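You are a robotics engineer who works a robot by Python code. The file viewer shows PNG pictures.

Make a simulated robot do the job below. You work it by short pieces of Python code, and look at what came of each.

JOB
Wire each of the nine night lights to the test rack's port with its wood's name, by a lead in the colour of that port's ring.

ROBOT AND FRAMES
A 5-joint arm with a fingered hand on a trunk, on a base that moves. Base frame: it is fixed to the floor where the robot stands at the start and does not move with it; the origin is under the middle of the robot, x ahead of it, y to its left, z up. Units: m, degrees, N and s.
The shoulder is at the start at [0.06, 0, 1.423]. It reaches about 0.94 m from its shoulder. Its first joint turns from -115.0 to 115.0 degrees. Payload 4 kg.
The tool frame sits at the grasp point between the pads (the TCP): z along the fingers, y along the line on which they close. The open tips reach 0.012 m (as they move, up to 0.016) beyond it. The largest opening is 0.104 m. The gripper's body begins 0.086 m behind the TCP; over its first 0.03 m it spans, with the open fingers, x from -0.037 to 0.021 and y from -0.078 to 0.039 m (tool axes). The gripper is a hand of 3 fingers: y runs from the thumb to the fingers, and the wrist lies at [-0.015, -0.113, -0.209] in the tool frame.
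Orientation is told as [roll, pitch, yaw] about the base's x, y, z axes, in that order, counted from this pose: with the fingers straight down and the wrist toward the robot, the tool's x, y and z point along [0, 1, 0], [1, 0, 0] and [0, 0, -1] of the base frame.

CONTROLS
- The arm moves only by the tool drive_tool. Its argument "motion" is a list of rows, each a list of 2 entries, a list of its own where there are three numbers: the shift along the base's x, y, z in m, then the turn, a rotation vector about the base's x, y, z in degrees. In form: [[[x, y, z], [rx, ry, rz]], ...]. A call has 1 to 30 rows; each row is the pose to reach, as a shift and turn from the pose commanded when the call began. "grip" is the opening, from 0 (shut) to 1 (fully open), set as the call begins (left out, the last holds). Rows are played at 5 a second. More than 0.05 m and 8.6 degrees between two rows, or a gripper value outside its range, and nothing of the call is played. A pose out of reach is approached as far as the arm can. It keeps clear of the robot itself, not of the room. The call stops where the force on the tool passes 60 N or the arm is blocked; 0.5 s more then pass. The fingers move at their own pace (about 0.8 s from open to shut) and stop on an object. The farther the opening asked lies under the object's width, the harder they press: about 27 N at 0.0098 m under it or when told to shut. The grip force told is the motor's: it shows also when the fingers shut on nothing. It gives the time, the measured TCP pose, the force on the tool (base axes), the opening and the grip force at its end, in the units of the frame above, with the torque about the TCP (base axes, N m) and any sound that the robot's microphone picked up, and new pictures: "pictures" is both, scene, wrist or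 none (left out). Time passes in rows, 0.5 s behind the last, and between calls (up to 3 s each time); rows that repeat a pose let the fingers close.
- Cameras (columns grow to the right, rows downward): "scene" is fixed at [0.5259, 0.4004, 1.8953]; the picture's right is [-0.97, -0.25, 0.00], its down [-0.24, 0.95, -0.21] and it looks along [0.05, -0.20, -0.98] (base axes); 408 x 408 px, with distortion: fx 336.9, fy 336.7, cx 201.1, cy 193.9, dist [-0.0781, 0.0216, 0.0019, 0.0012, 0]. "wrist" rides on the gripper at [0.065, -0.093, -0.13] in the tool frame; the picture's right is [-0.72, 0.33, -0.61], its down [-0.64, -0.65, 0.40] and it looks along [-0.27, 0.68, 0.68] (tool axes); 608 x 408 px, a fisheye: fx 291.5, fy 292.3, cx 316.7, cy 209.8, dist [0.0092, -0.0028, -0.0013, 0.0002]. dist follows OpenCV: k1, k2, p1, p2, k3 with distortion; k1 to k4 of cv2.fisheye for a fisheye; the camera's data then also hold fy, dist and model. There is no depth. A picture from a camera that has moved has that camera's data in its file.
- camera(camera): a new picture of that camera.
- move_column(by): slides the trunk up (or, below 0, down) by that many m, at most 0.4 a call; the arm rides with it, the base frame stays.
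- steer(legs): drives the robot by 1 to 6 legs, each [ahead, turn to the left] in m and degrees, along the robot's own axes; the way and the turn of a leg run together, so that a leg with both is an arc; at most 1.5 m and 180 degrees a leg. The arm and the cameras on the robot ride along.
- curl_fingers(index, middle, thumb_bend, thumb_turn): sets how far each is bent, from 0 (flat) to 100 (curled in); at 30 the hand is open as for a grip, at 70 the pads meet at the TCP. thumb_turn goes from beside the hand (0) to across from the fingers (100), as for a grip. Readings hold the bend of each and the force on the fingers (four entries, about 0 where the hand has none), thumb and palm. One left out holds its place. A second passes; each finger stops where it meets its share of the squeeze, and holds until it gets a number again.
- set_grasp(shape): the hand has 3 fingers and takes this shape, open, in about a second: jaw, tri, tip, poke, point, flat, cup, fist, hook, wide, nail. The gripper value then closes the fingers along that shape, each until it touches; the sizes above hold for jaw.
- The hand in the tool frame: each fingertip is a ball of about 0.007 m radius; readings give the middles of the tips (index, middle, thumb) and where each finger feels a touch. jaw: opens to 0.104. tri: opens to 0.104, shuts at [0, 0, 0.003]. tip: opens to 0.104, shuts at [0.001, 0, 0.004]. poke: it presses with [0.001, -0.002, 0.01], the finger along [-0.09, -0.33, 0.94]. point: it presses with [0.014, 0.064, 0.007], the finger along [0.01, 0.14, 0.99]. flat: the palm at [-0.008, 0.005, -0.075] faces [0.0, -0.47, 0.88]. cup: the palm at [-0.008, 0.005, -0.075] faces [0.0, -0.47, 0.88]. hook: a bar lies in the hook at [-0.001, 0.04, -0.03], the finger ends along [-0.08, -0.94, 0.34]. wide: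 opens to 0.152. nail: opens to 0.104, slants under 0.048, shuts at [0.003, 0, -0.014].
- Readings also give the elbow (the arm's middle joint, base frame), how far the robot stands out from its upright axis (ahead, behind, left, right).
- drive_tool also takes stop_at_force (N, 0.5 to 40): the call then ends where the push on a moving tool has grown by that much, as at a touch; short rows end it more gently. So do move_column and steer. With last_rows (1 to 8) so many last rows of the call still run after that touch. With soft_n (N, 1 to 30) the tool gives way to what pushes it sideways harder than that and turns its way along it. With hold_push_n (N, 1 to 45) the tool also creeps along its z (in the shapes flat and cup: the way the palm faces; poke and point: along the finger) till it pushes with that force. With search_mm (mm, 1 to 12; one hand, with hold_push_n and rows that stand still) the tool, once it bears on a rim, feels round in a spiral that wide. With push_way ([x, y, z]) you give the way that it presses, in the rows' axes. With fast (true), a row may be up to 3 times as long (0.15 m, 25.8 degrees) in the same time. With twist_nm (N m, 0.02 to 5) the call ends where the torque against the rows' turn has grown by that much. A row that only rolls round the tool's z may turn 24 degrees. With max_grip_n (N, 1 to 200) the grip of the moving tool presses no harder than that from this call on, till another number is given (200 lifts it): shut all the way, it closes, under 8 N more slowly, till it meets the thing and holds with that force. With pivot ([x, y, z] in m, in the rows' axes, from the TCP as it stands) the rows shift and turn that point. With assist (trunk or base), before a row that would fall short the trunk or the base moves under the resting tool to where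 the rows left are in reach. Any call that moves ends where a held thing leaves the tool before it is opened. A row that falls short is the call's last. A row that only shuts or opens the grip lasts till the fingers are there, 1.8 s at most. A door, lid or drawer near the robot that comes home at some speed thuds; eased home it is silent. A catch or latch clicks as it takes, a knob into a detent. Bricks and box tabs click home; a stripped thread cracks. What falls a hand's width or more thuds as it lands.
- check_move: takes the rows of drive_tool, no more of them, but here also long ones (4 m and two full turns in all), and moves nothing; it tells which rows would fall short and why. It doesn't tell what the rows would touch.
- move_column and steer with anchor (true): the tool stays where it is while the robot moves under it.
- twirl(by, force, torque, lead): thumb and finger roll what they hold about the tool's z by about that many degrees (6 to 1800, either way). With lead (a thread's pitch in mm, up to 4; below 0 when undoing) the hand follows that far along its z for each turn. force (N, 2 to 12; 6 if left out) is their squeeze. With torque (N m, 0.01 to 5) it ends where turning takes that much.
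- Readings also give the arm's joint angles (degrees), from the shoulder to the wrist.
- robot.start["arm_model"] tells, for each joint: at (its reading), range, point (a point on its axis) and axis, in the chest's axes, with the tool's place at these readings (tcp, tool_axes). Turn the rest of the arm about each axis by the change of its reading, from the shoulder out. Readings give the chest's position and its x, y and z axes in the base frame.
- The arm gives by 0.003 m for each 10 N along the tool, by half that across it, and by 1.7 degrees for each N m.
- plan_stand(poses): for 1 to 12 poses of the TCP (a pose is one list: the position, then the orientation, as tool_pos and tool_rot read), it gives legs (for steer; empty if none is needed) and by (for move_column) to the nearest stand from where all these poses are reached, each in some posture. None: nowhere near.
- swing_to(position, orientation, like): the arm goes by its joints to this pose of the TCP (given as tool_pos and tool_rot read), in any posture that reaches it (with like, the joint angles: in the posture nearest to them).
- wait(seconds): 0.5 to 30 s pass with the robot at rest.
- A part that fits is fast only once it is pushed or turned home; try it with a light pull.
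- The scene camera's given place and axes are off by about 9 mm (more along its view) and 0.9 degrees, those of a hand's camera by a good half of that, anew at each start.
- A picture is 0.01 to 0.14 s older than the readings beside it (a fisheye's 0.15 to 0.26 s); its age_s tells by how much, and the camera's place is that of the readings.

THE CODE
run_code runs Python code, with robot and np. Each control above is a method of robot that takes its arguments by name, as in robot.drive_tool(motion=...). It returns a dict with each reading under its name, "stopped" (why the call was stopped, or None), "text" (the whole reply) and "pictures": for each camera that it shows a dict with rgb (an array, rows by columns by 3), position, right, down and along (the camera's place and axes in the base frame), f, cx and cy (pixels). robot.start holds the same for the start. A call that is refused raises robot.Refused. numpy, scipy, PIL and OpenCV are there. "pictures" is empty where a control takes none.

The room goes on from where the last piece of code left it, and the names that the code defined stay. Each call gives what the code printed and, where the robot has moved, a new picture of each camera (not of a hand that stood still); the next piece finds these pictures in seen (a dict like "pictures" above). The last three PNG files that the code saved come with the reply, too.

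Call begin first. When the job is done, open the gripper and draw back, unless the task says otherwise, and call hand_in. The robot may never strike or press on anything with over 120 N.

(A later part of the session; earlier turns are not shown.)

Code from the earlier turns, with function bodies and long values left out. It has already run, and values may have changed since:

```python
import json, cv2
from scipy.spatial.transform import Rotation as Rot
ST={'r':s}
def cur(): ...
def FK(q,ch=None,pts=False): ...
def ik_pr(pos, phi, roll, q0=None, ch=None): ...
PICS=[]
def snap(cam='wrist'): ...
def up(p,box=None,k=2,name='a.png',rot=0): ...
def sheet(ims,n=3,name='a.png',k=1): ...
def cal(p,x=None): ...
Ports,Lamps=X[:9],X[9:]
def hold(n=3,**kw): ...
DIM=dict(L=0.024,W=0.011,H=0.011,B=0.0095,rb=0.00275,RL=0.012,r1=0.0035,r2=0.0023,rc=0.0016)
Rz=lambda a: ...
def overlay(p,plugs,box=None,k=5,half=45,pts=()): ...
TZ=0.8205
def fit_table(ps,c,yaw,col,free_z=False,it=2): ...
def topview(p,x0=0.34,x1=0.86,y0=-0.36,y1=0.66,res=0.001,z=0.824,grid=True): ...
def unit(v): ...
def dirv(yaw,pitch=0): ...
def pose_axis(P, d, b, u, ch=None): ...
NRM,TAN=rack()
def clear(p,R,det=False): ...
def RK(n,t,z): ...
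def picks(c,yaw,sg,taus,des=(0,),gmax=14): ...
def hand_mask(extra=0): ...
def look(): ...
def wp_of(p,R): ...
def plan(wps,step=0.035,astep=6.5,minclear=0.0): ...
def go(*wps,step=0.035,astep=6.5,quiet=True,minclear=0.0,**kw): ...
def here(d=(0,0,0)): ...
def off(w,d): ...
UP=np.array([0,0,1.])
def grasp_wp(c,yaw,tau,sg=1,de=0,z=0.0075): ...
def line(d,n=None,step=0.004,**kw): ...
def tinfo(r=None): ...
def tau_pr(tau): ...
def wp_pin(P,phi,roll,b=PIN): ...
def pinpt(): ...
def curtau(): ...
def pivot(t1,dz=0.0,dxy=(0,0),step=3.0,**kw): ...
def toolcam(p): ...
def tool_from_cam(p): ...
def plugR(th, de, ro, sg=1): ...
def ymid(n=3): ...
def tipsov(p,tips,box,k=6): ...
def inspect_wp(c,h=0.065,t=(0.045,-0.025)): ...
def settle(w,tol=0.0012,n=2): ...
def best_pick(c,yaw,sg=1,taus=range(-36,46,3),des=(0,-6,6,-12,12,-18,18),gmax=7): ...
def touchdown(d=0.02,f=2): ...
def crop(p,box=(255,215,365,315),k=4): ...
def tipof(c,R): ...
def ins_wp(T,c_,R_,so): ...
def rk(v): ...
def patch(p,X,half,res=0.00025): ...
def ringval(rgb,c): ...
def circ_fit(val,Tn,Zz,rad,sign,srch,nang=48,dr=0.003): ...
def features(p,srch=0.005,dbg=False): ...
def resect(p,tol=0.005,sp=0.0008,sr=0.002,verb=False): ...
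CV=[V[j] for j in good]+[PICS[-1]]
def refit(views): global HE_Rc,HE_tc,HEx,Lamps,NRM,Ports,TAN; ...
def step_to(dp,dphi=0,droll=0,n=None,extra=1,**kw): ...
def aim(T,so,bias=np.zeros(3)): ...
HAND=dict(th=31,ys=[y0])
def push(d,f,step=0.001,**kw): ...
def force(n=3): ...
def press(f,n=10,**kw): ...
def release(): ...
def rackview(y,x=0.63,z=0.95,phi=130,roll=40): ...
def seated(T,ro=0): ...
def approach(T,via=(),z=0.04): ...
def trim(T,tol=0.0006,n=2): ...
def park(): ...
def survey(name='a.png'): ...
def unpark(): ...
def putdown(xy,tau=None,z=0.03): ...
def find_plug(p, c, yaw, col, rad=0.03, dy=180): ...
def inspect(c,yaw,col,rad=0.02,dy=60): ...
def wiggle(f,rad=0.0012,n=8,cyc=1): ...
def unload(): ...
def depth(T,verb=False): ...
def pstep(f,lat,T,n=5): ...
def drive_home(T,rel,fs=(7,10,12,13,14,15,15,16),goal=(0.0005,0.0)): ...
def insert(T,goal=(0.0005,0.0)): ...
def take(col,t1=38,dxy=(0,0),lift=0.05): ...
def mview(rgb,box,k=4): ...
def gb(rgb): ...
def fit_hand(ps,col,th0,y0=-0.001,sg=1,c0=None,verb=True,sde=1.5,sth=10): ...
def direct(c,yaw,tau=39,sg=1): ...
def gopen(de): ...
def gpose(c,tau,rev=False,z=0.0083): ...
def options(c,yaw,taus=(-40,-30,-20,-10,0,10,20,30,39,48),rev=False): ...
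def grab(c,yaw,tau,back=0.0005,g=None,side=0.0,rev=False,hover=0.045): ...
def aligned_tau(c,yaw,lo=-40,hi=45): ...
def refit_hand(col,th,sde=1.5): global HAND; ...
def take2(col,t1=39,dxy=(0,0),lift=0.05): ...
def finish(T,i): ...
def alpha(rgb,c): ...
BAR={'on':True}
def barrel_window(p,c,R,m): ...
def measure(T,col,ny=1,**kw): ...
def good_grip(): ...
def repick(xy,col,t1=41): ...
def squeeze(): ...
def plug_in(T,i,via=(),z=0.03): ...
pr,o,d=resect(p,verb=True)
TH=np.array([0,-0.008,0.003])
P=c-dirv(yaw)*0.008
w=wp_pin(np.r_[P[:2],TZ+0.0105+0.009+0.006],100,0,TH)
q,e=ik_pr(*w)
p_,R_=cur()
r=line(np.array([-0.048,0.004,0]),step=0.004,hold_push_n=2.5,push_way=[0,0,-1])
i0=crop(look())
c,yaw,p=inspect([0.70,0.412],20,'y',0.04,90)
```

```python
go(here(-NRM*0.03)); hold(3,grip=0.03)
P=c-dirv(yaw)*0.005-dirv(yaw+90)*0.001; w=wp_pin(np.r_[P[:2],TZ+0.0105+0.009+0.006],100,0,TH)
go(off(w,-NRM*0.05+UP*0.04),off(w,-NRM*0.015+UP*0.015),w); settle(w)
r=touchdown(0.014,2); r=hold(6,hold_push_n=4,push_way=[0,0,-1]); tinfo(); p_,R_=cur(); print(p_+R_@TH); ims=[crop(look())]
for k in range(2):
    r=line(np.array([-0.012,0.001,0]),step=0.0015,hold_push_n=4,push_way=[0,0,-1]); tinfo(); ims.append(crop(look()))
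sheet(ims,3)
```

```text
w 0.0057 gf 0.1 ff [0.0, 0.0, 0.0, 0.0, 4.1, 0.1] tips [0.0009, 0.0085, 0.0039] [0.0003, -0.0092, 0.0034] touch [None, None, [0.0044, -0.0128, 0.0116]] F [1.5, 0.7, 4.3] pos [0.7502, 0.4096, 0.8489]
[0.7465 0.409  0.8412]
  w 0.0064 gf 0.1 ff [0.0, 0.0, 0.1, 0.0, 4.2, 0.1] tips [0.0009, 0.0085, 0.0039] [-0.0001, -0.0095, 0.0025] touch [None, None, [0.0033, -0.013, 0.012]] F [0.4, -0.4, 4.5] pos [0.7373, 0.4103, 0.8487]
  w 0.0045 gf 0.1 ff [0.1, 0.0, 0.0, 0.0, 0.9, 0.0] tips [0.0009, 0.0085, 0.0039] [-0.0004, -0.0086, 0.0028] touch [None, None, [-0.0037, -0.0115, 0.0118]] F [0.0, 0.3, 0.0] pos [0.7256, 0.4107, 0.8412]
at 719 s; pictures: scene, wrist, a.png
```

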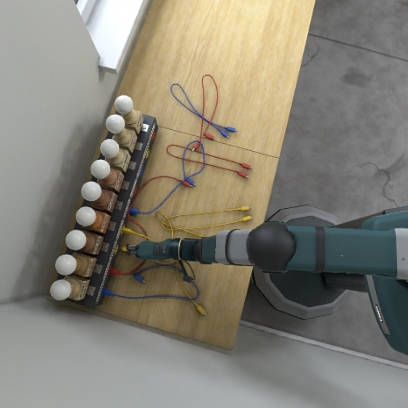

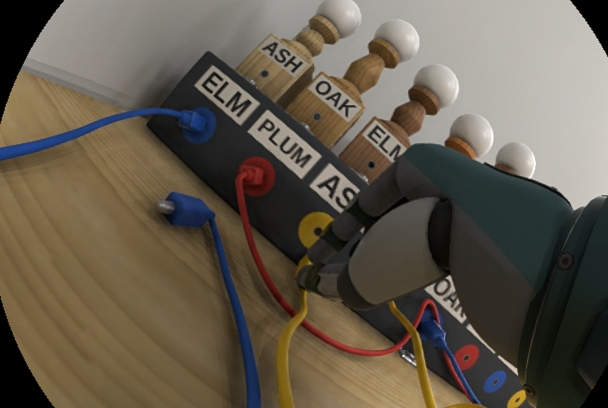

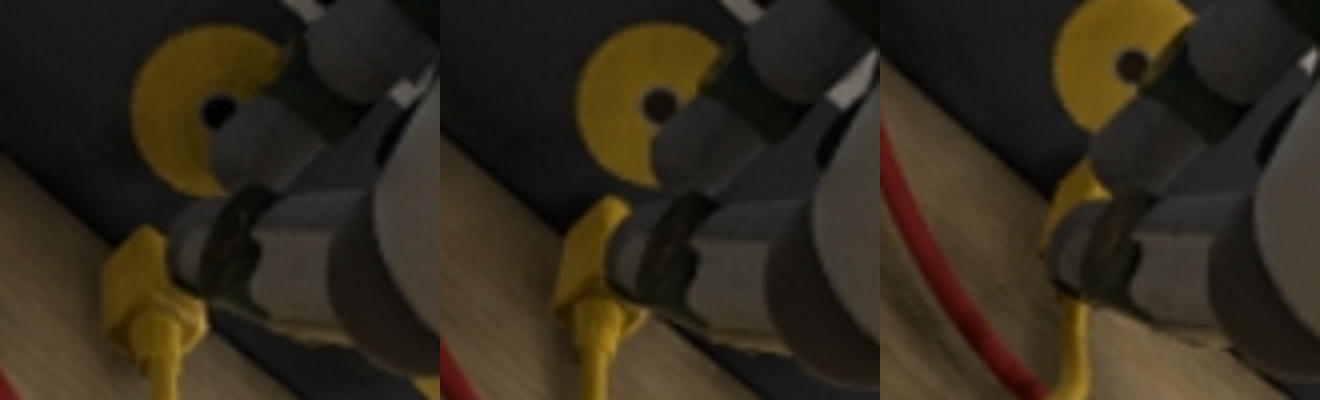

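```python
line(UP*0.015); go(here(-NRM*0.04+UP*0.04),grip=0.2)
def overview(xy,box,h=0.17,res=0.0005,t=(0.07,-0.03)):
    w=inspect_wp(xy,h=h,t=t); go(w); p=look(); pr,o,d=resect(p); return topview(pr,*box,res,z=0.8225),pr
im,pr=overview([0.58,0.40],(0.38,0.79,0.16,0.60)); up(im,None,1)
```

```text
at 723 s; pictures: scene, wrist, a.png
```

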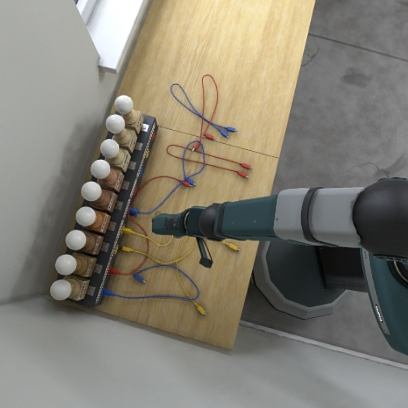

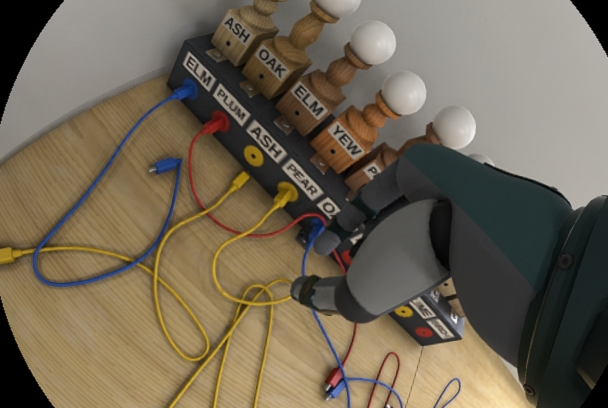

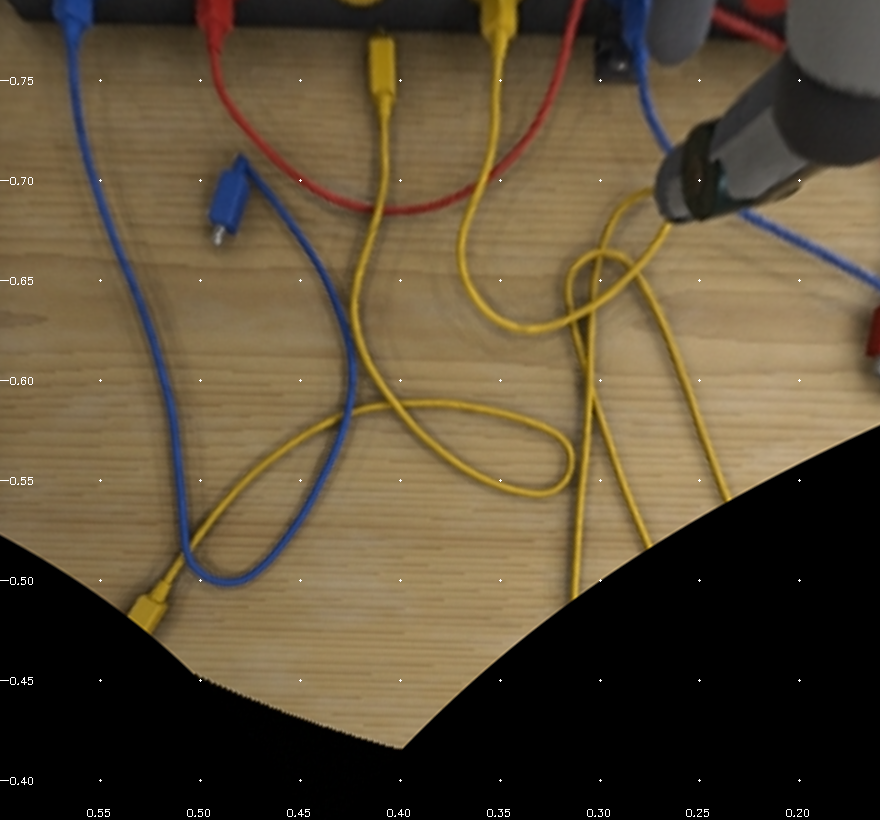

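```python
cc=np.array([0.560,0.374,TZ]); h=grab(cc,42,40,back=0,g=0.14); i0=crop(look())
hold(6,grip=0.0,max_grip_n=10); tinfo(); i1=crop(look()); line(UP*0.02,step=0.004); tinfo(); sheet([i0,i1,crop(look())],3)
```

```text
tau 40 askew -14 touch h 9.6 xy err [-0.3  0.7] True
  w 0.0001 gf 10.2 ff [0.0, 0.0, 0.1, 0.0, 0.0, 0.0] tips [0.0034, 0.0022, 0.004] [0.0006, -0.0069, 0.0026] touch None F [-0.4, 0.7, 0.5] pos [0.5584, 0.3722, 0.8338]
  w 0.0001 gf 9.6 ff [0.0, 0.0, 0.0, 0.1, 0.1, 0.1] tips [0.0028, -0.0002, 0.0034] [-0.0068, -0.0018, 0.0018] touch None F [-0.4, -0.6, -0.6] pos [0.5593, 0.3722, 0.8528]
at 736 s; pictures: scene, wrist, a.png
```

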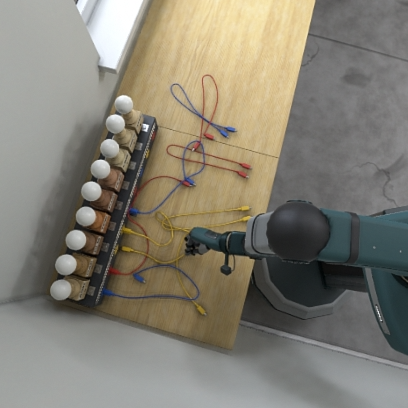

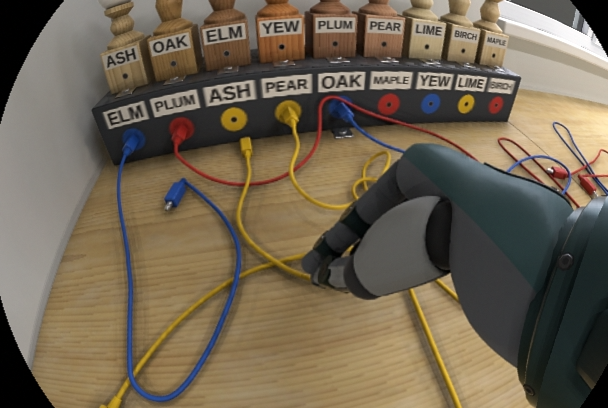

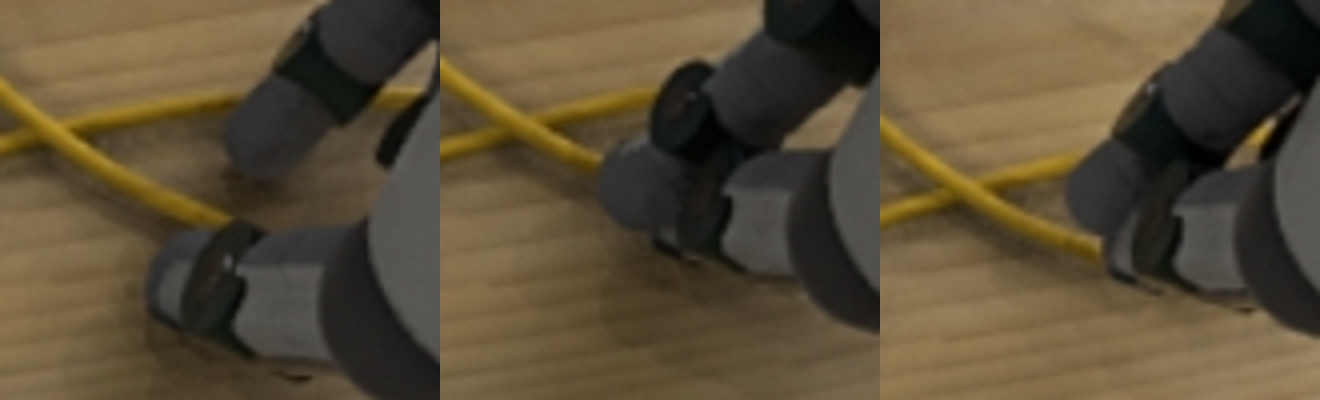

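```python
hold(4,grip=0.14,max_grip_n=200)
h=grab(np.array([0.557,0.366,TZ]),50,25,back=0,g=0.15)
r=hold(3,hold_push_n=2,push_way=[0,0,-1])
r=line(np.array([-0.06,0.01,0]),step=0.004,hold_push_n=2,push_way=[0,0,-1]); tinfo(); p1=look()
r=line(np.array([-0.06,0.01,0]),step=0.004,hold_push_n=2,push_way=[0,0,-1]); tinfo(); p2=look(); sheet([p1,p2],2)
```

```text
tau 25 askew -17 touch h 8.6 xy err [0.2 0.1] True
  w 0.0143 gf 0.1 ff [0.1, 0.0, 0.0, 0.0, 0.7, 0.0] tips [0.0, 0.0147, 0.0038] [0.0, -0.0171, 0.0028] touch [None, None, [-0.0058, -0.0192, 0.0112]] F [0.6, 0.0, 0.5] pos [0.4963, 0.3737, 0.8318]
  w 0.0132 gf 0.1 ff [0.1, 0.1, 0.1, 0.0, 1.8, 0.0] tips [0.0, 0.0141, 0.004] [0.0, -0.0153, 0.0038] touch [None, None, [-0.0051, -0.0162, 0.0119]] F [0.0, 0.1, 1.4] pos [0.4371, 0.3846, 0.8337]
at 754 s; pictures: scene, wrist, a.png
```

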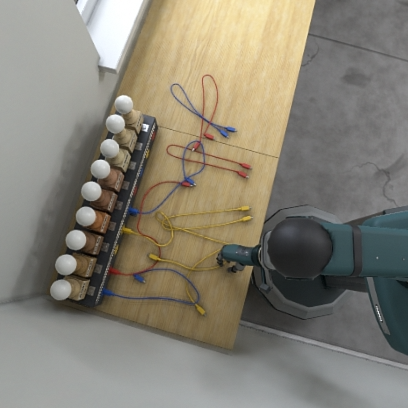

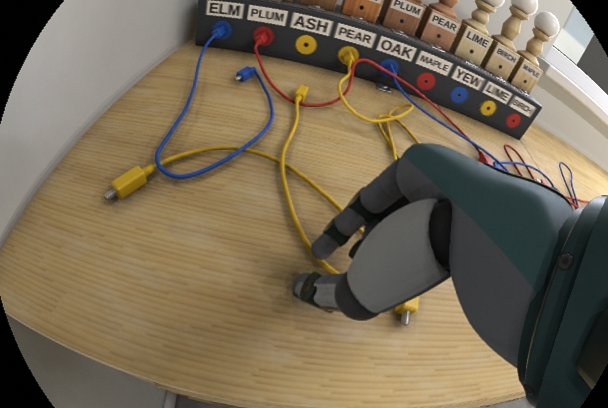

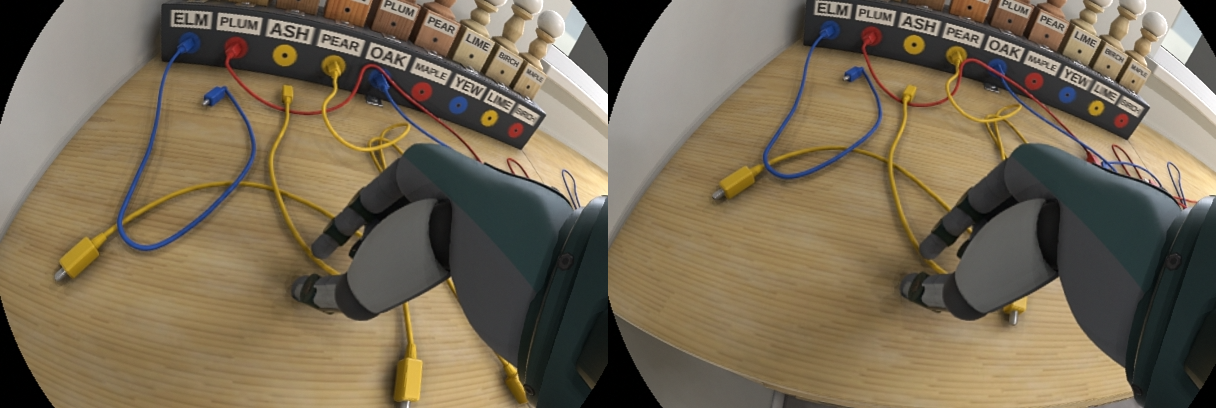

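```python
line(UP*0.025,step=0.005); c,yaw,p=inspect([0.665,0.40],0,'y',0.04,90); pr,o,d=resect(p); print(options(c,yaw))
sheet([topview(pr,0.57,0.77,0.30,0.52,0.0004)],1)
```

```text
plug [0.6611 0.4098 0.8257] 351.6 d-psi 339 score 0.96 rms 0.08
[(-40, -154, np.True_, 0.009), (-30, -146, np.True_, 0.01), (-20, -136, np.True_, 0.011), (-10, -124, np.True_, 0.011), (0, -110, np.True_, 0.011), (10, -96, np.True_, 0.011), (20, -84, np.True_, 0.011), (30, -74, np.True_, 0.01), (39, -68, np.True_, 0.009), (48, -63, np.True_, 0.007)]
at 759 s; pictures: scene, wrist, a.png
```

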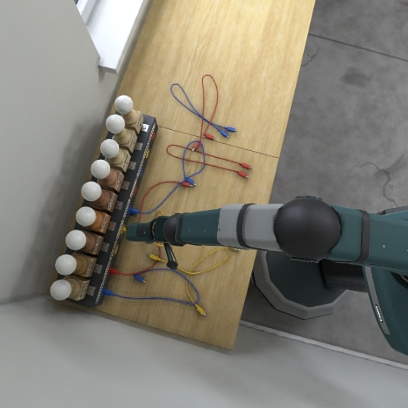

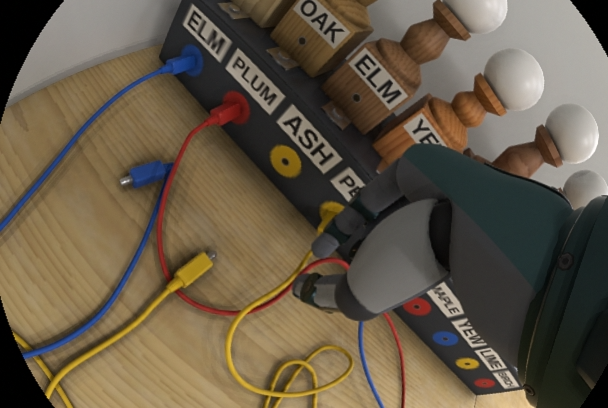

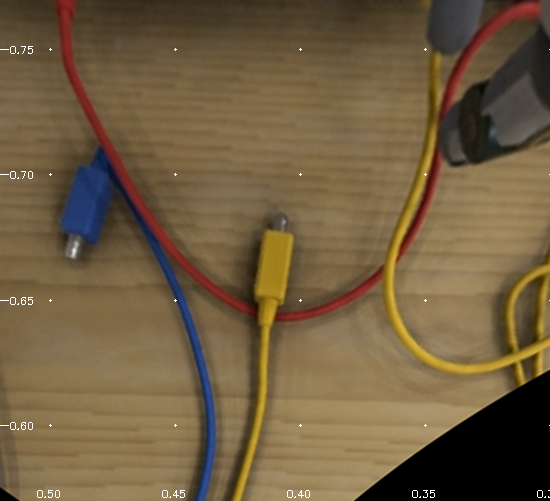

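```python
h=grab(c,yaw,-39,back=-0.002); assert h<0.0105
BX=(270,220,370,320); ims=[crop(look(),BX,5)]; hold(8,grip=0.0,max_grip_n=4); tinfo(); ims.append(crop(look(),BX,5))
squeeze(); line(UP*0.03,step=0.008); y0=ymid(3); tinfo(); p=cal(snap())
c_,R_=fit_hand([p],'y',39,y0,sg=-1); ims.append(overlay(toolcam(p),[(c_,R_)],BX,5)); sheet(ims,3)
```

```text
tau -39 askew 27 touch h 8.7 xy err [ 1.2 -1.6] True
  w 0.0086 gf 3.3 ff [2.5, 0.0, 0.1, 0.0, 2.0, 0.0] tips [0.0011, 0.0113, 0.0042] [0.0001, -0.0093, 0.0038] touch [[0.0008, 0.0068, 0.0061], None, [0.0001, -0.0072, 0.0016]] F [0.2, 0.0, 0.8] pos [0.6625, 0.4092, 0.8316]
  w 0.0036 gf 12.5 ff [11.7, 0.0, 0.0, 0.0, 11.7, 0.0] tips [0.0003, 0.0107, 0.0037] [-0.0015, -0.0083, 0.0022] touch [[0.0008, 0.0064, 0.0039], None, [-0.0018, -0.0059, 0.0027]] F [-0.3, 0.0, -0.6] pos [0.6617, 0.4092, 0.8615]
in hand th,de,ro [33.2  1.  -2.6] tip [-14.4   0.5  16.6] pinch fwd/up [2.5 3.1] rms 0.09
at 784 s; pictures: scene, wrist, a.png
```

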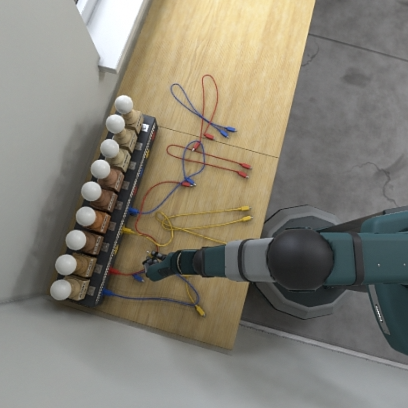

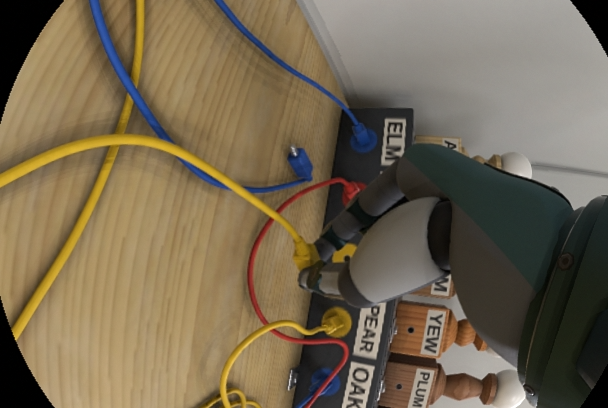

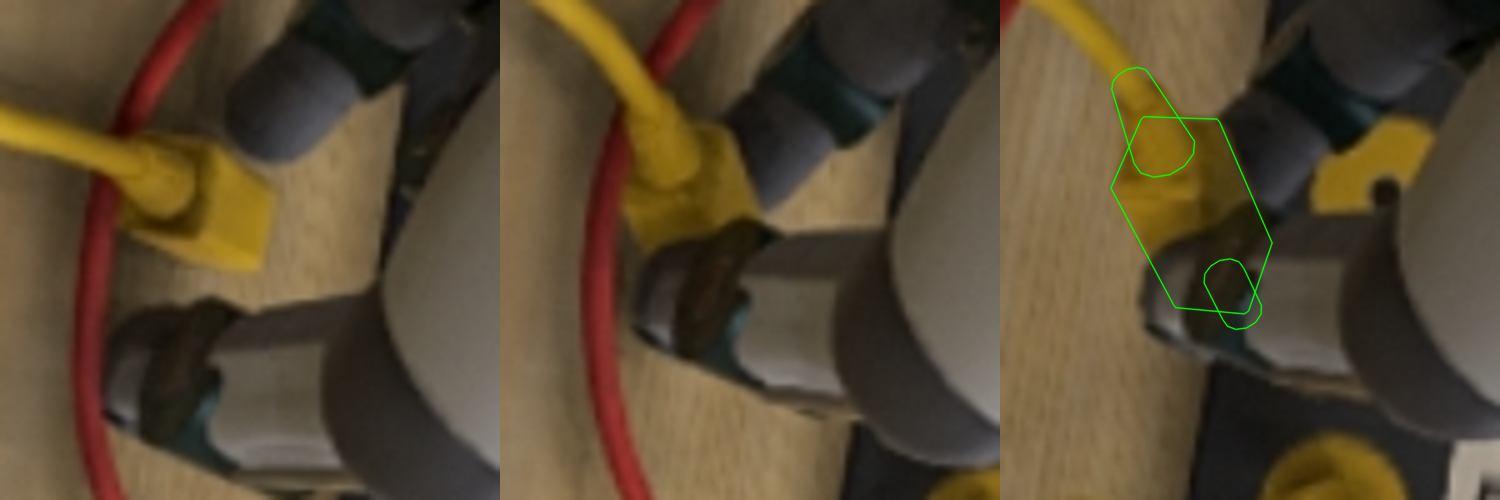

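```python
def refit_hand(col,th,sde=1.5,sg=1):
    global HAND
    y0=ymid(3); p=cal(snap()); c_,R_=fit_hand([p],col,th,y0,sg=sg,sde=sde); HAND=dict(th=np.degrees(np.arcsin(R_[2,0])),ys=[y0],c=c_,R=R_,col=col,sg=sg)
    return overlay(toolcam(p),[(c_,R_)],(255,215,365,315),4)
HAND=dict(th=39,c=c_,R=R_,col='y',sg=-1)
c,yaw=putdown((0.695,0.415),-35,z=0.02); c,yaw,p=inspect(c,yaw,'y',0.025,70); i0=overlay(p,[(c,Rz(yaw))],half=50,k=4); print(options(c,yaw+180)[:4])
h=grab(c,yaw,-39,back=0.002); assert h<0.0105
line(UP*0.0006); hold(8,grip=0.0,max_grip_n=4); tinfo(); i1=crop(look()); hold(5,grip=0.0,max_grip_n=200); tinfo()
line(UP*0.03,step=0.008); sheet([i0,i1,refit_hand('y',39,2.5,-1)],3); tinfo()
```

```text
plug [0.6926 0.4156 0.8257] 338.7 d-psi 326 score 0.97 rms 0.07
[(-40, 14, np.True_, 0.009), (-30, 21, np.True_, 0.01), (-20, 31, np.True_, 0.011), (-10, 43, np.True_, 0.011)]
tau -39 askew 14 touch h 9.2 xy err [-1.4  0.7] True
  w 0.0071 gf 4.3 ff [3.4, 0.1, 0.0, 0.0, 3.4, 0.1] tips [0.0011, 0.012, 0.004] [0.0, -0.0129, 0.0037] touch [[0.0001, 0.0069, 0.0047], None, [0.0002, -0.0073, 0.0027]] F [-0.6, 0.5, -0.1] pos [0.6868, 0.4194, 0.8325]
  w 0.0068 gf 26.9 ff [24.9, 0.0, 0.0, 0.0, 25.0, 0.0] tips [0.0009, 0.0103, 0.0031] [0.0001, -0.0103, 0.0019] touch [[-0.0009, 0.007, 0.0035], None, [0.0002, -0.0047, 0.0018]] F [-0.1, 0.0, 0.0] pos [0.6868, 0.4194, 0.8325]
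in hand th,de,ro [34.   0.3 -1.4] tip [-19.7   1.2  20. ] pinch fwd/up [-3.8  2.6] rms 0.12 
  w 0.0068 gf 26.8 ff [24.9, 0.0, 0.0, 0.1, 24.9, 0.1] tips [0.0009, 0.0103, 0.0031] [0.0001, -0.0103, 0.0019] touch [[-0.0006, 0.0076, 0.0037], None, [0.0008, -0.0057, 0.0026]] F [0.9, -0.2, -0.5] pos [0.6868, 0.4193, 0.8623]
at 807 s; pictures: scene, wrist, a.png
```

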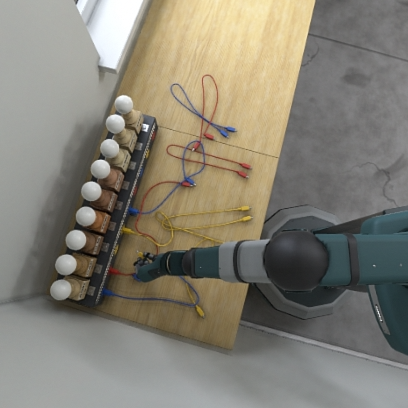

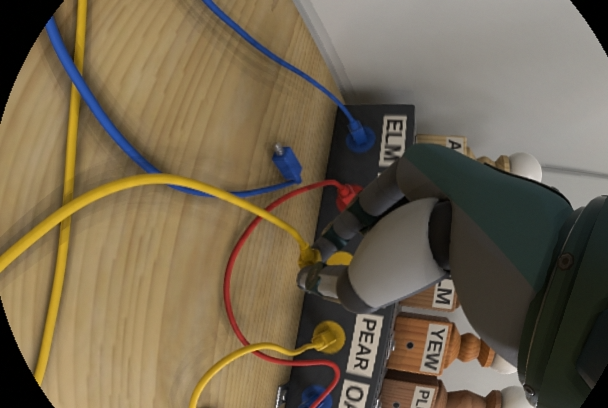

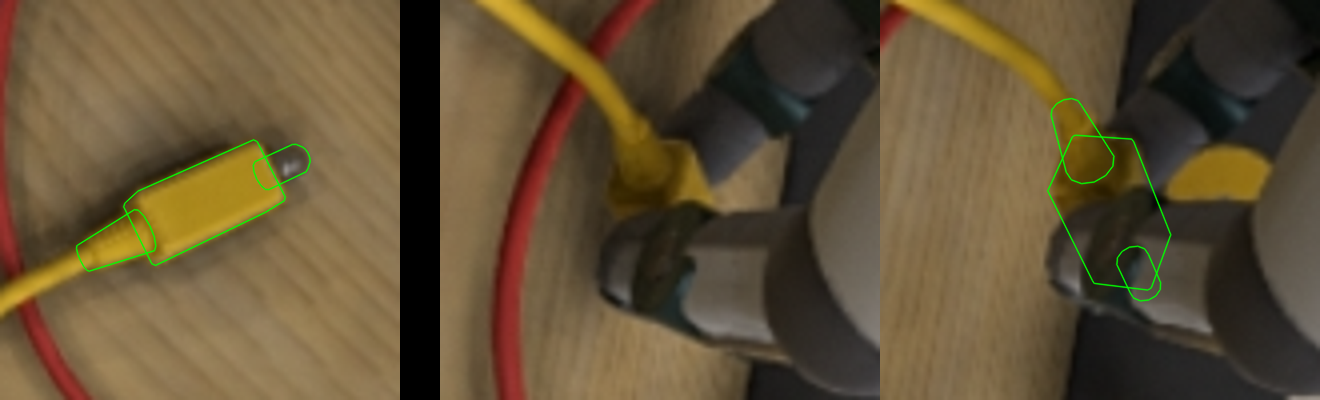

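```python
p=cal(PICS[-1]); c_,R_=fit_hand([p],'y',38,HAND['ys'][0],sg=-1,sde=2.5,sth=2); HAND.update(c=c_,R=R_,th=38)
def measure(T,col,ny=1,**kw):
    sg=HAND.get('sg',1); y=ymid(ny); HAND.setdefault('ys',[]).append(y); p=cal(snap()); pr,o,d=resect(p,0.006)
    BAR['on']=False
    try: c_,R_=fit_hand([p],col,HAND['th'],np.mean(HAND['ys'][-6:]),sg,HAND.get('c'),verb=False,sde=2,sth=6 if sg==1 else 2.5,**kw)
    finally: BAR['on']=True
    HAND.update(c=c_,R=R_,p=pr)
    pt,Rt=tool_from_cam(pr); HAND['tool']=(pt,Rt); rel=rk(pt+Rt@tipof(c_,R_)-T); HAND['rel']=rel
    print('th,de',np.degrees(np.arcsin(R_[[2,1],0])).round(1),'tip rel',(rel*1e3).round(1),'dir',np.degrees(rk(Rt@R_[:,0])[1:]).round(1),'feat',len(o),'shift',round(np.linalg.norm(d[:3])*1e3,1))
    return overlay(pr,[(pt+Rt@c_,Rt@R_)],(255,215,365,310),4,pts=[T])
T=Ports[2]; w=ins_wp(T,c_,R_,0.0); print(w,clear(*pose_axis(T+NRM*0.0095,NRM,tipof(c_,R_),R_[:,0]),True))
ims=approach(T,z=0.015); sheet(ims,2)
```

```text
in hand th,de,ro [36.6  2.3 -1.6] tip [-18.7   2.   20.8] pinch fwd/up [-3.6  2.7] rms 0.11 
(array([0.7479, 0.4215, 0.8569]), np.float64(148.54449441027577), np.float64(-92.89036713712349)) {'table': (np.float64(0.02), 0), 'rack': (np.float64(0.013), 0), 'lamps': (np.float64(0.055), 5), 'wall': (np.float64(0.131), 4)}
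F [-0.5  0.6 -0.3]
th,de [36.6  0.4] tip rel [-14.   -2.1   0.6] dir [-1.7  1.3] feat 2 shift 0.5
th,de [36.7  0.4] tip rel [-5.8 -0.   0.9] dir [-0.  -0.2] feat 2 shift 0.3
at 813 s; pictures: scene, wrist, a.png
```

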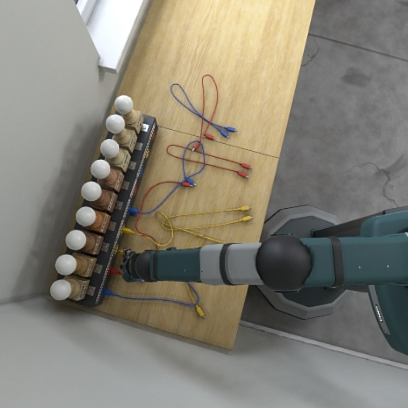

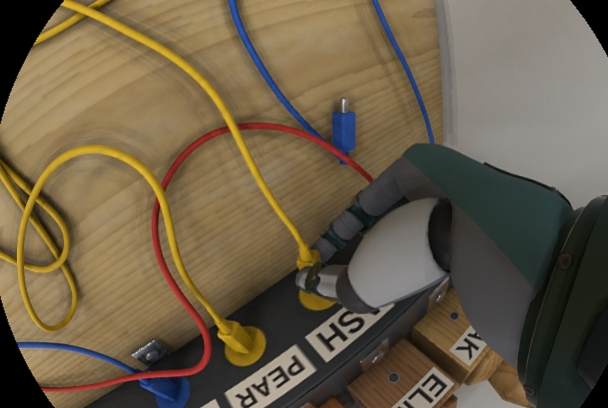

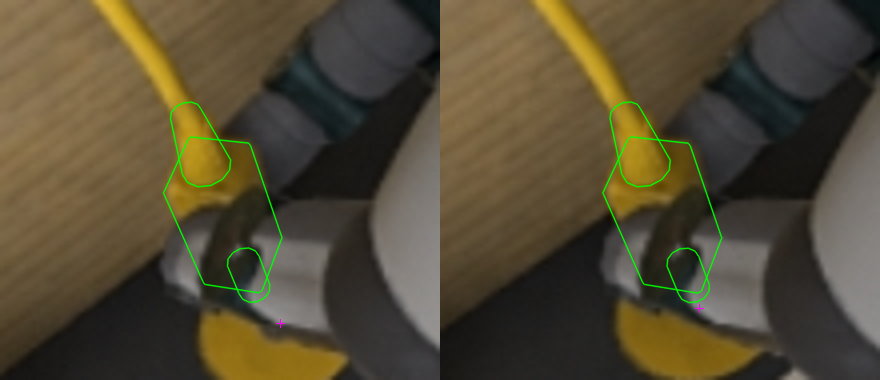

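```python
trim(T); r=push(-HAND['rel'][0]+0.007,3.5); rel,i1=depth(T,True); tinfo(); i2=measure(T,'y'); sheet([i1,i2],2)
```

```text
th,de [36.5  0.4] tip rel [-5.2 -1.   0.9] dir [ 0.1 -0. ] feat 2 shift 1.4
th,de [36.4  0.3] tip rel [-5.5 -1.  -0.2] dir [0.1 0.1] feat 2 shift 1.2
push [7.2 0.9 0.7] F [-0.2 -0.1  1.3] stop []
depth(rigid) [ 1.8 -0.1  1.2] 2
  w 0.0064 gf 27.1 ff [24.0, 0.1, 0.1, 0.0, 24.5, 0.1] tips [0.0009, 0.0103, 0.0031] [0.0024, -0.0103, 0.0032] touch [[0.0016, 0.0064, 0.0045], None, [0.002, -0.0056, 0.0035]] F [-0.1, 0.1, 0.1] pos [0.7494, 0.4226, 0.8568]
th,de [37.5 -1.1] tip rel [ 0.1 -1.   0.8] dir [-1.7  0.1] feat 2 shift 0.5
at 819 s; pictures: scene, wrist, a.png
```

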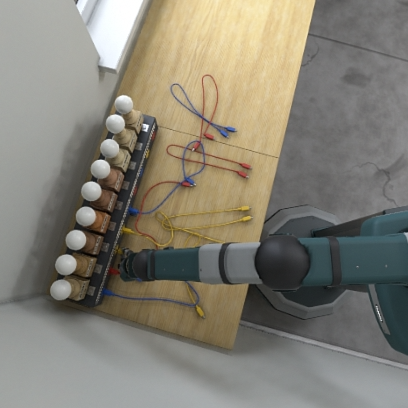

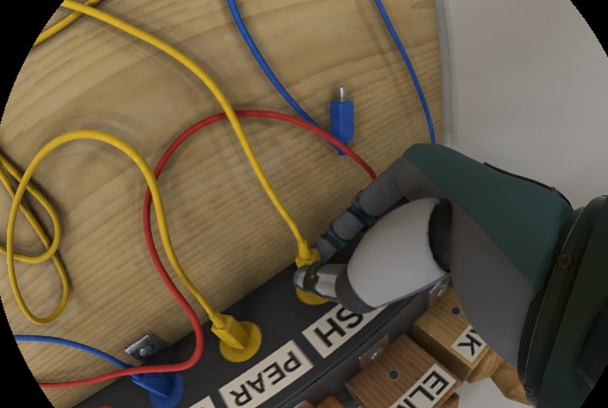

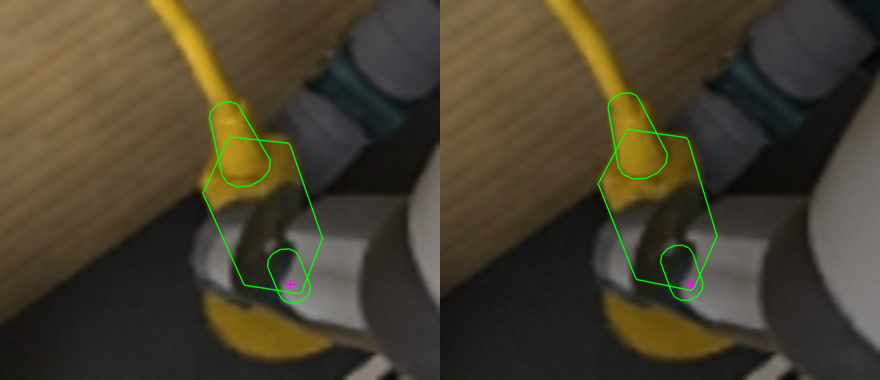

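```python
def probe(T,lat,f=1.6,back=0.005,dmax=0.006):
    rel,_=depth(T); step_to(NRM*(-back-rel[0]))
    for i in range(2):
        rel,_=depth(T); e=np.array(lat)-rel[1:]
        if np.linalg.norm(e)<0.0006: break
        step_to((TAN*e[0]+UP*e[1])*0.8)
    r=line(NRM*(dmax-rel[0]+0.002),step=0.0006,stop_at_force=f); rel,im=depth(T); ft=ST['r']['fingertips']
    print('probe',(np.array(lat)*1e3).round(1),'->',(rel*1e3).round(1),'stop' if r['stopped'] else 'full','tips',ft[0][0],ft[2][0]); return rel,im
ims=[]
for lat in [(0.002,0.0005),(0.002,-0.002)]:
    rel,im=probe(T,lat,dmax=0.004); ims.append(im)
    if rel[0]>0.0022: break
sheet(ims,2)
```

```text
probe [2.  0.5] -> [-3.   1.7  0.6] stop tips 0.0009 -0.0013
probe [ 2. -2.] -> [-3.   1.5 -2.5] stop tips 0.0009 -0.0002
at 830 s; pictures: scene, wrist, a.png
```

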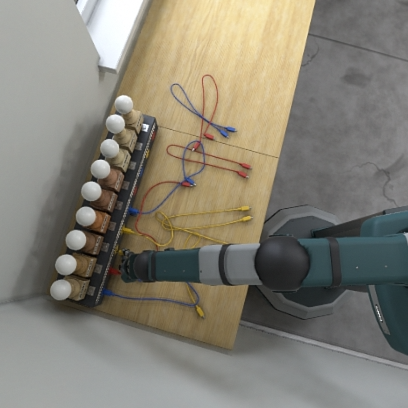

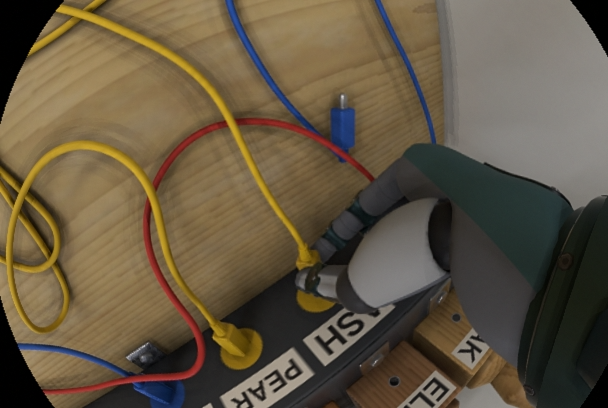

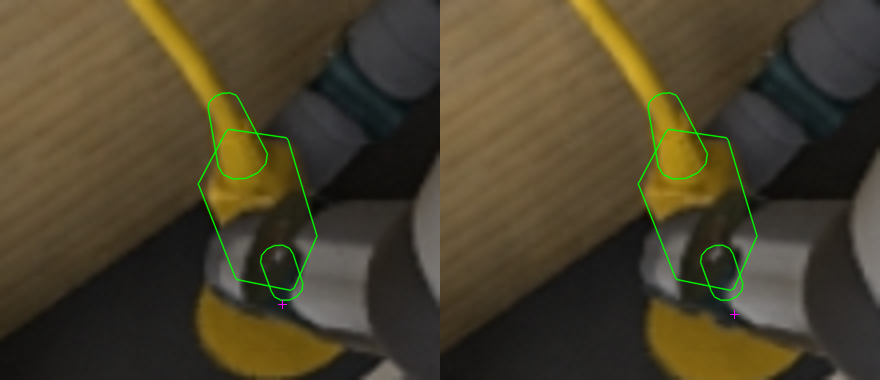

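```python
line(-NRM*0.004); HAND['th']=38; measure(T,'y',2); ims=[]
for lat in [(-0.0015,0.002),(0.0,0.0025),(-0.002,0.0)]:
    rel,im=probe(T,lat,dmax=0.004); ims.append(im)
    if rel[0]>0.0008: break
sheet(ims,3)
```

```text
th,de [36.4  0.2] tip rel [-5.   2.5 -2.1] dir [0.1 0.2] feat 2 shift 0.9
probe [-1.5  2. ] -> [ 0.4 -0.6  2.5] stop tips 0.0003 0.0009
probe [0.  2.5] -> [ 0.2 -0.4  2.7] stop tips 0.0003 -0.0006
probe [-2.  0.] -> [-0.3 -2.3  1. ] stop tips 0.0003 -0.0006
at 851 s; pictures: scene, wrist, a.png
```

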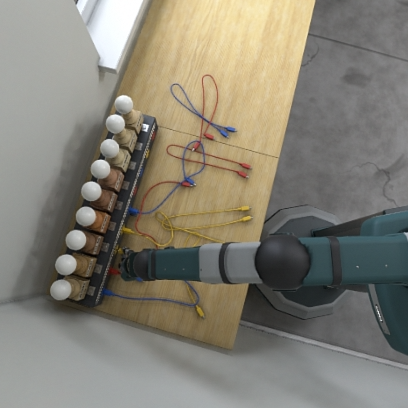

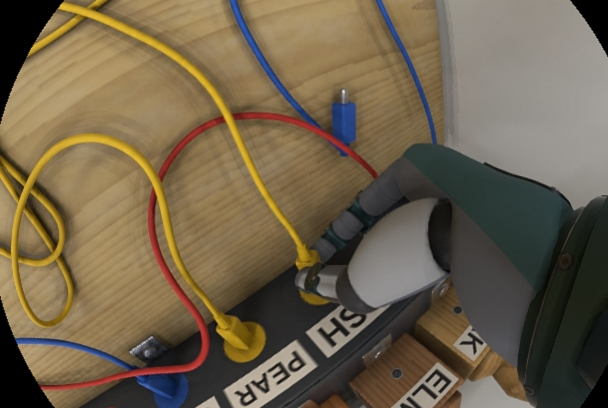

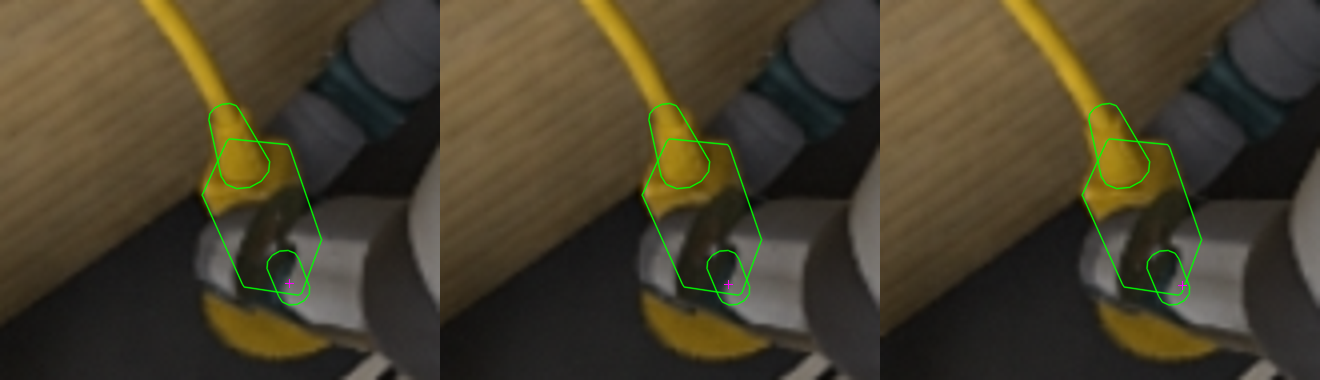

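```python
line(-NRM*0.006); p=look(); pr,o,d=resect(p); pt,Rt=tool_from_cam(pr)
dt=Rt.T@(TAN*0.001-UP*0.0018+NRM*0.0012); c_,R_=HAND['c'],HAND['R']; rear=c_-R_[:,0]*0.0122; tip=tipof(c_,R_)+dt
u=unit(tip-rear); Rr=Rot.align_vectors([u],[R_[:,0]])[0].as_matrix(); R_=Rr@R_; c_=tip-u*(DIM['L']/2+DIM['B']); HAND.update(c=c_,R=R_,tool=(pt,Rt)); print(np.degrees(np.arcsin(u[[2,1]])))
aim(T,0.005); rel,_=depth(T,True)
rel,i0=probe(T,(0,0),f=3,dmax=0.005)
ims=[i0]
if rel[0]>0.0015:
    x0=ST['r']['fingertips'][2][0]
    for f in (5,7,9):
        lat=np.clip(np.array([-0.0008,0.0004])-rel[1:],-0.002,0.002)+[-0.0003,0]
        rel,im,sn,ft=pstep(f,lat,T); ims.append(im)
        if abs(ft[2][0])>0.0035: break
sheet(ims,4)
```

```text
[37.8809  3.2044]
depth(rigid) [-5.1  0.7 -0.2] 2
probe [0. 0.] -> [ 2.5 -0.   0.3] stop tips 0.0003 -0.0003
 p 5 rel [ 3.7 -0.7 -0. ] F [-5.   1.1  0.1] tx 0.0003 0.0011  
 p 7 rel [ 4.5 -0.6  0.6] F [-4.1  1.4  0. ] tx 0.0003 0.0011  
 p 9 rel [ 5.9 -0.7  0.4] F [-8.1  1.5 -1.4] tx 0.0003 0.0011
at 865 s; pictures: scene, wrist, a.png
```

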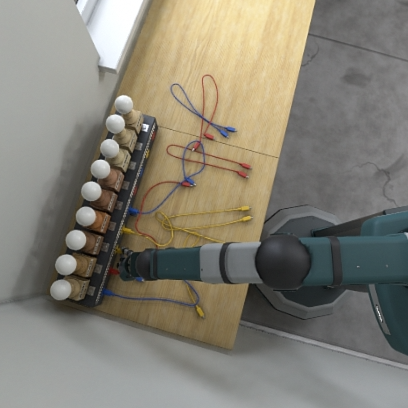

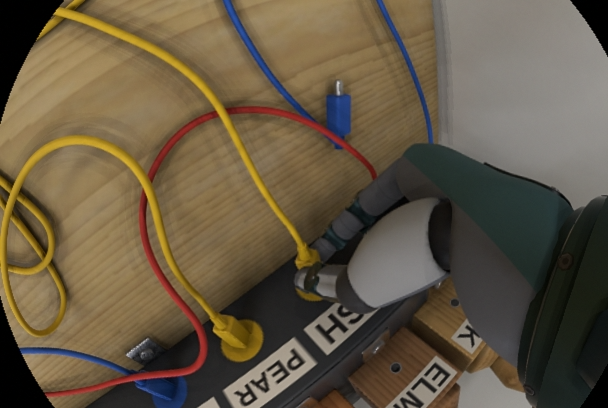

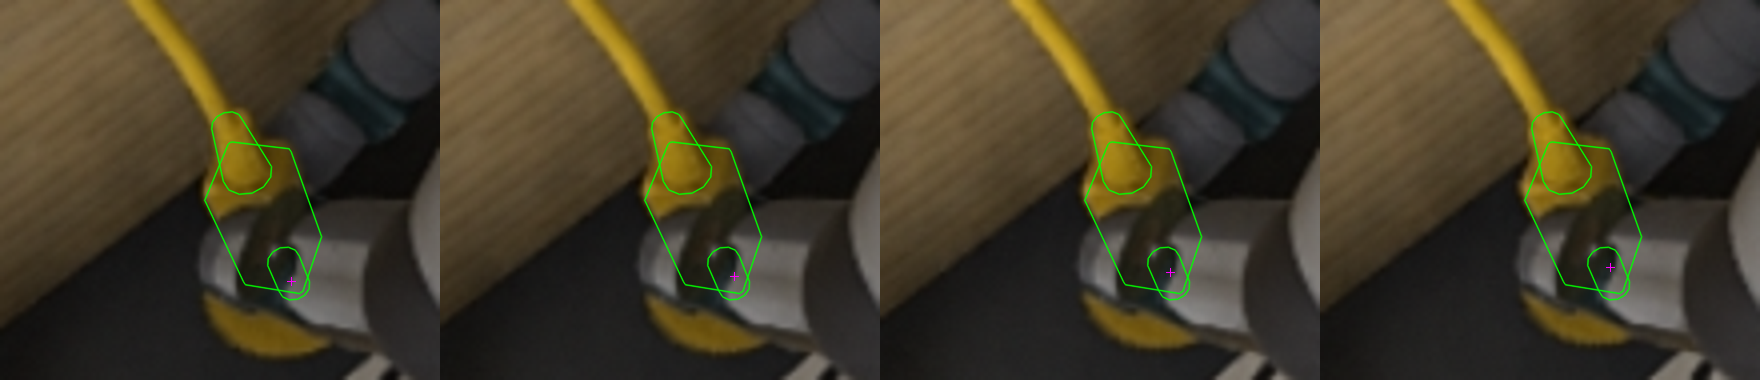

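```python
ok,im=drive_home(T,rel,fs=(11,12,13,14,15,15),goal=(-0.0008,0.0004)); ims=[im]; unload(); print(ok)
if ok:
    release(); ims.append(finish(T,2)); ps=survey('b.png')
sheet(ims,2)
```

```text
p 11 rel [ 6.9 -0.5  0.5] F [-10.4   1.7   0.4] tx 0.0012 0.0011  
 p 12 rel [ 9.4 -0.9  0.1] F [-6.7  2.9 -0.9] tx 0.0016 0.0011  snap
 p 13 rel [10.7 -0.5  0.5] F [-12.1   3.5  -0.4] tx 0.0016 0.0011  
unloaded [-0.8 -1.3 -0.5]
True
at 891 s; pictures: scene, wrist, b.png, a.png
```

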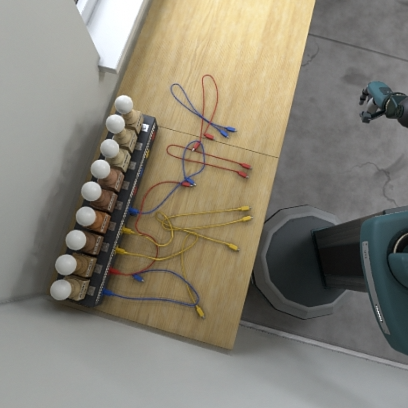

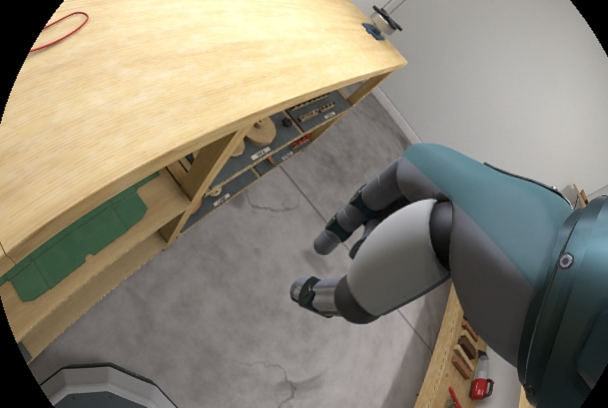

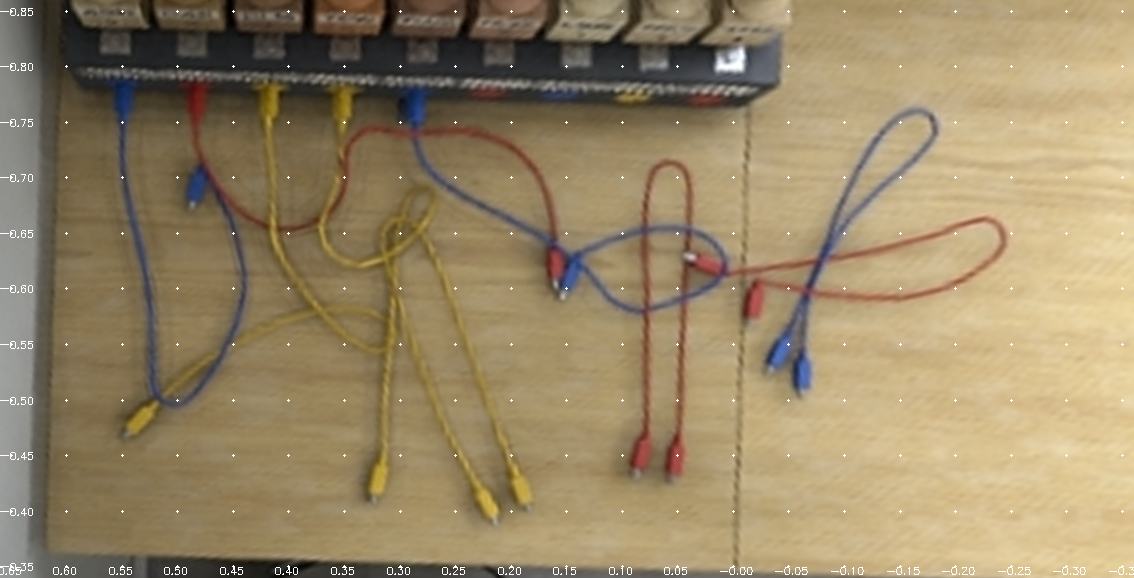

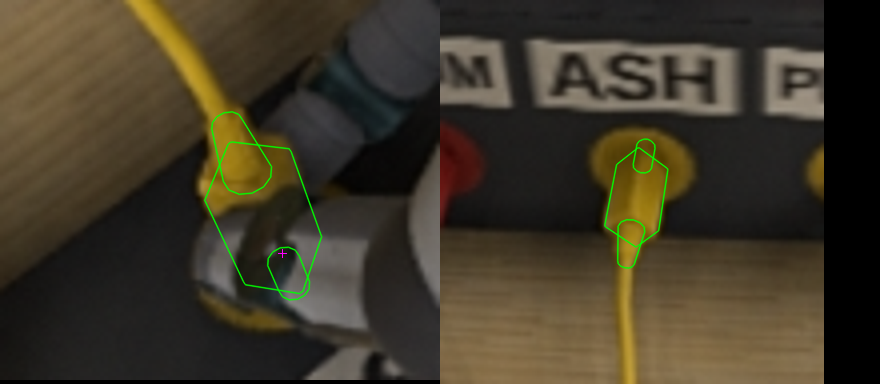

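```python
unpark(); im,pr=overview([0.62,0.13],(0.50,0.76,-0.03,0.28),h=0.09,res=0.0004,t=(0.06,-0.03)); up(im,None,1,'a.png')
cb,yb,sc=find_plug(pr,[0.61,0.147],150,'b',0.02,60); cb,yb,e=fit_table([pr],cb,yb,'b'); print(cb,yb,e)
cr,yr,sc=find_plug(pr,[0.62,0.16],185,'r',0.02,60); cr,yr,e=fit_table([pr],cr,yr,'r'); print(cr,yr,e)
print(options(cb,yb)); print(options(cr,yr))
# rack top: rectify the lamp face and the top plane from a close picture
pc=resect(cal(CV[-1]))[0]; fa,Tn,Zz,_,_=patch(pc,Lamps[4],0.035,0.0002); fa=fa.copy()
for dz in (-0.016,-0.018,-0.020,-0.022): cv2.line(fa,(0,int((0.035-dz)/0.0002)),(30,int((0.035-dz)/0.0002)),(0,255,0),1)
fb=patch(pc,Ports[4]+UP*0.05,0.035,0.0002)[0].copy()
for dz in (0.004,0.002,0,-0.002): cv2.line(fb,(0,int((0.035-dz)/0.0002)),(30,int((0.035-dz)/0.0002)),(0,255,0),1)
sheet([fa,fb],2,'b.png',1.5)
```

```text
[0.6108 0.1474 0.8257] 156.68525774332306 0.2922379579265936
[0.6224 0.1607 0.8257] 181.07178015435062 0.16733026926633401
[(-40, 37, np.True_, 0.009), (-30, 44, np.True_, 0.01), (-20, 54, np.True_, 0.011), (-10, 67, np.True_, 0.011), (0, 81, np.True_, 0.011), (10, 95, np.True_, 0.011), (20, 107, np.True_, 0.011), (30, 117, np.True_, 0.01), (39, 123, np.True_, 0.009), (48, 128, np.True_, 0.007)]
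[(-40, 60, np.True_, 0.009), (-30, 67, np.True_, 0.01), (-20, 77, np.True_, 0.011), (-10, 90, np.True_, 0.011), (0, 104, np.True_, 0.011), (10, 118, np.True_, 0.011), (20, 130, np.True_, 0.011), (30, 140, np.True_, 0.01), (39, 146, np.True_, 0.009), (48, 151, np.True_, 0.007)]
at 896 s; pictures: scene, wrist, a.png, b.png
```

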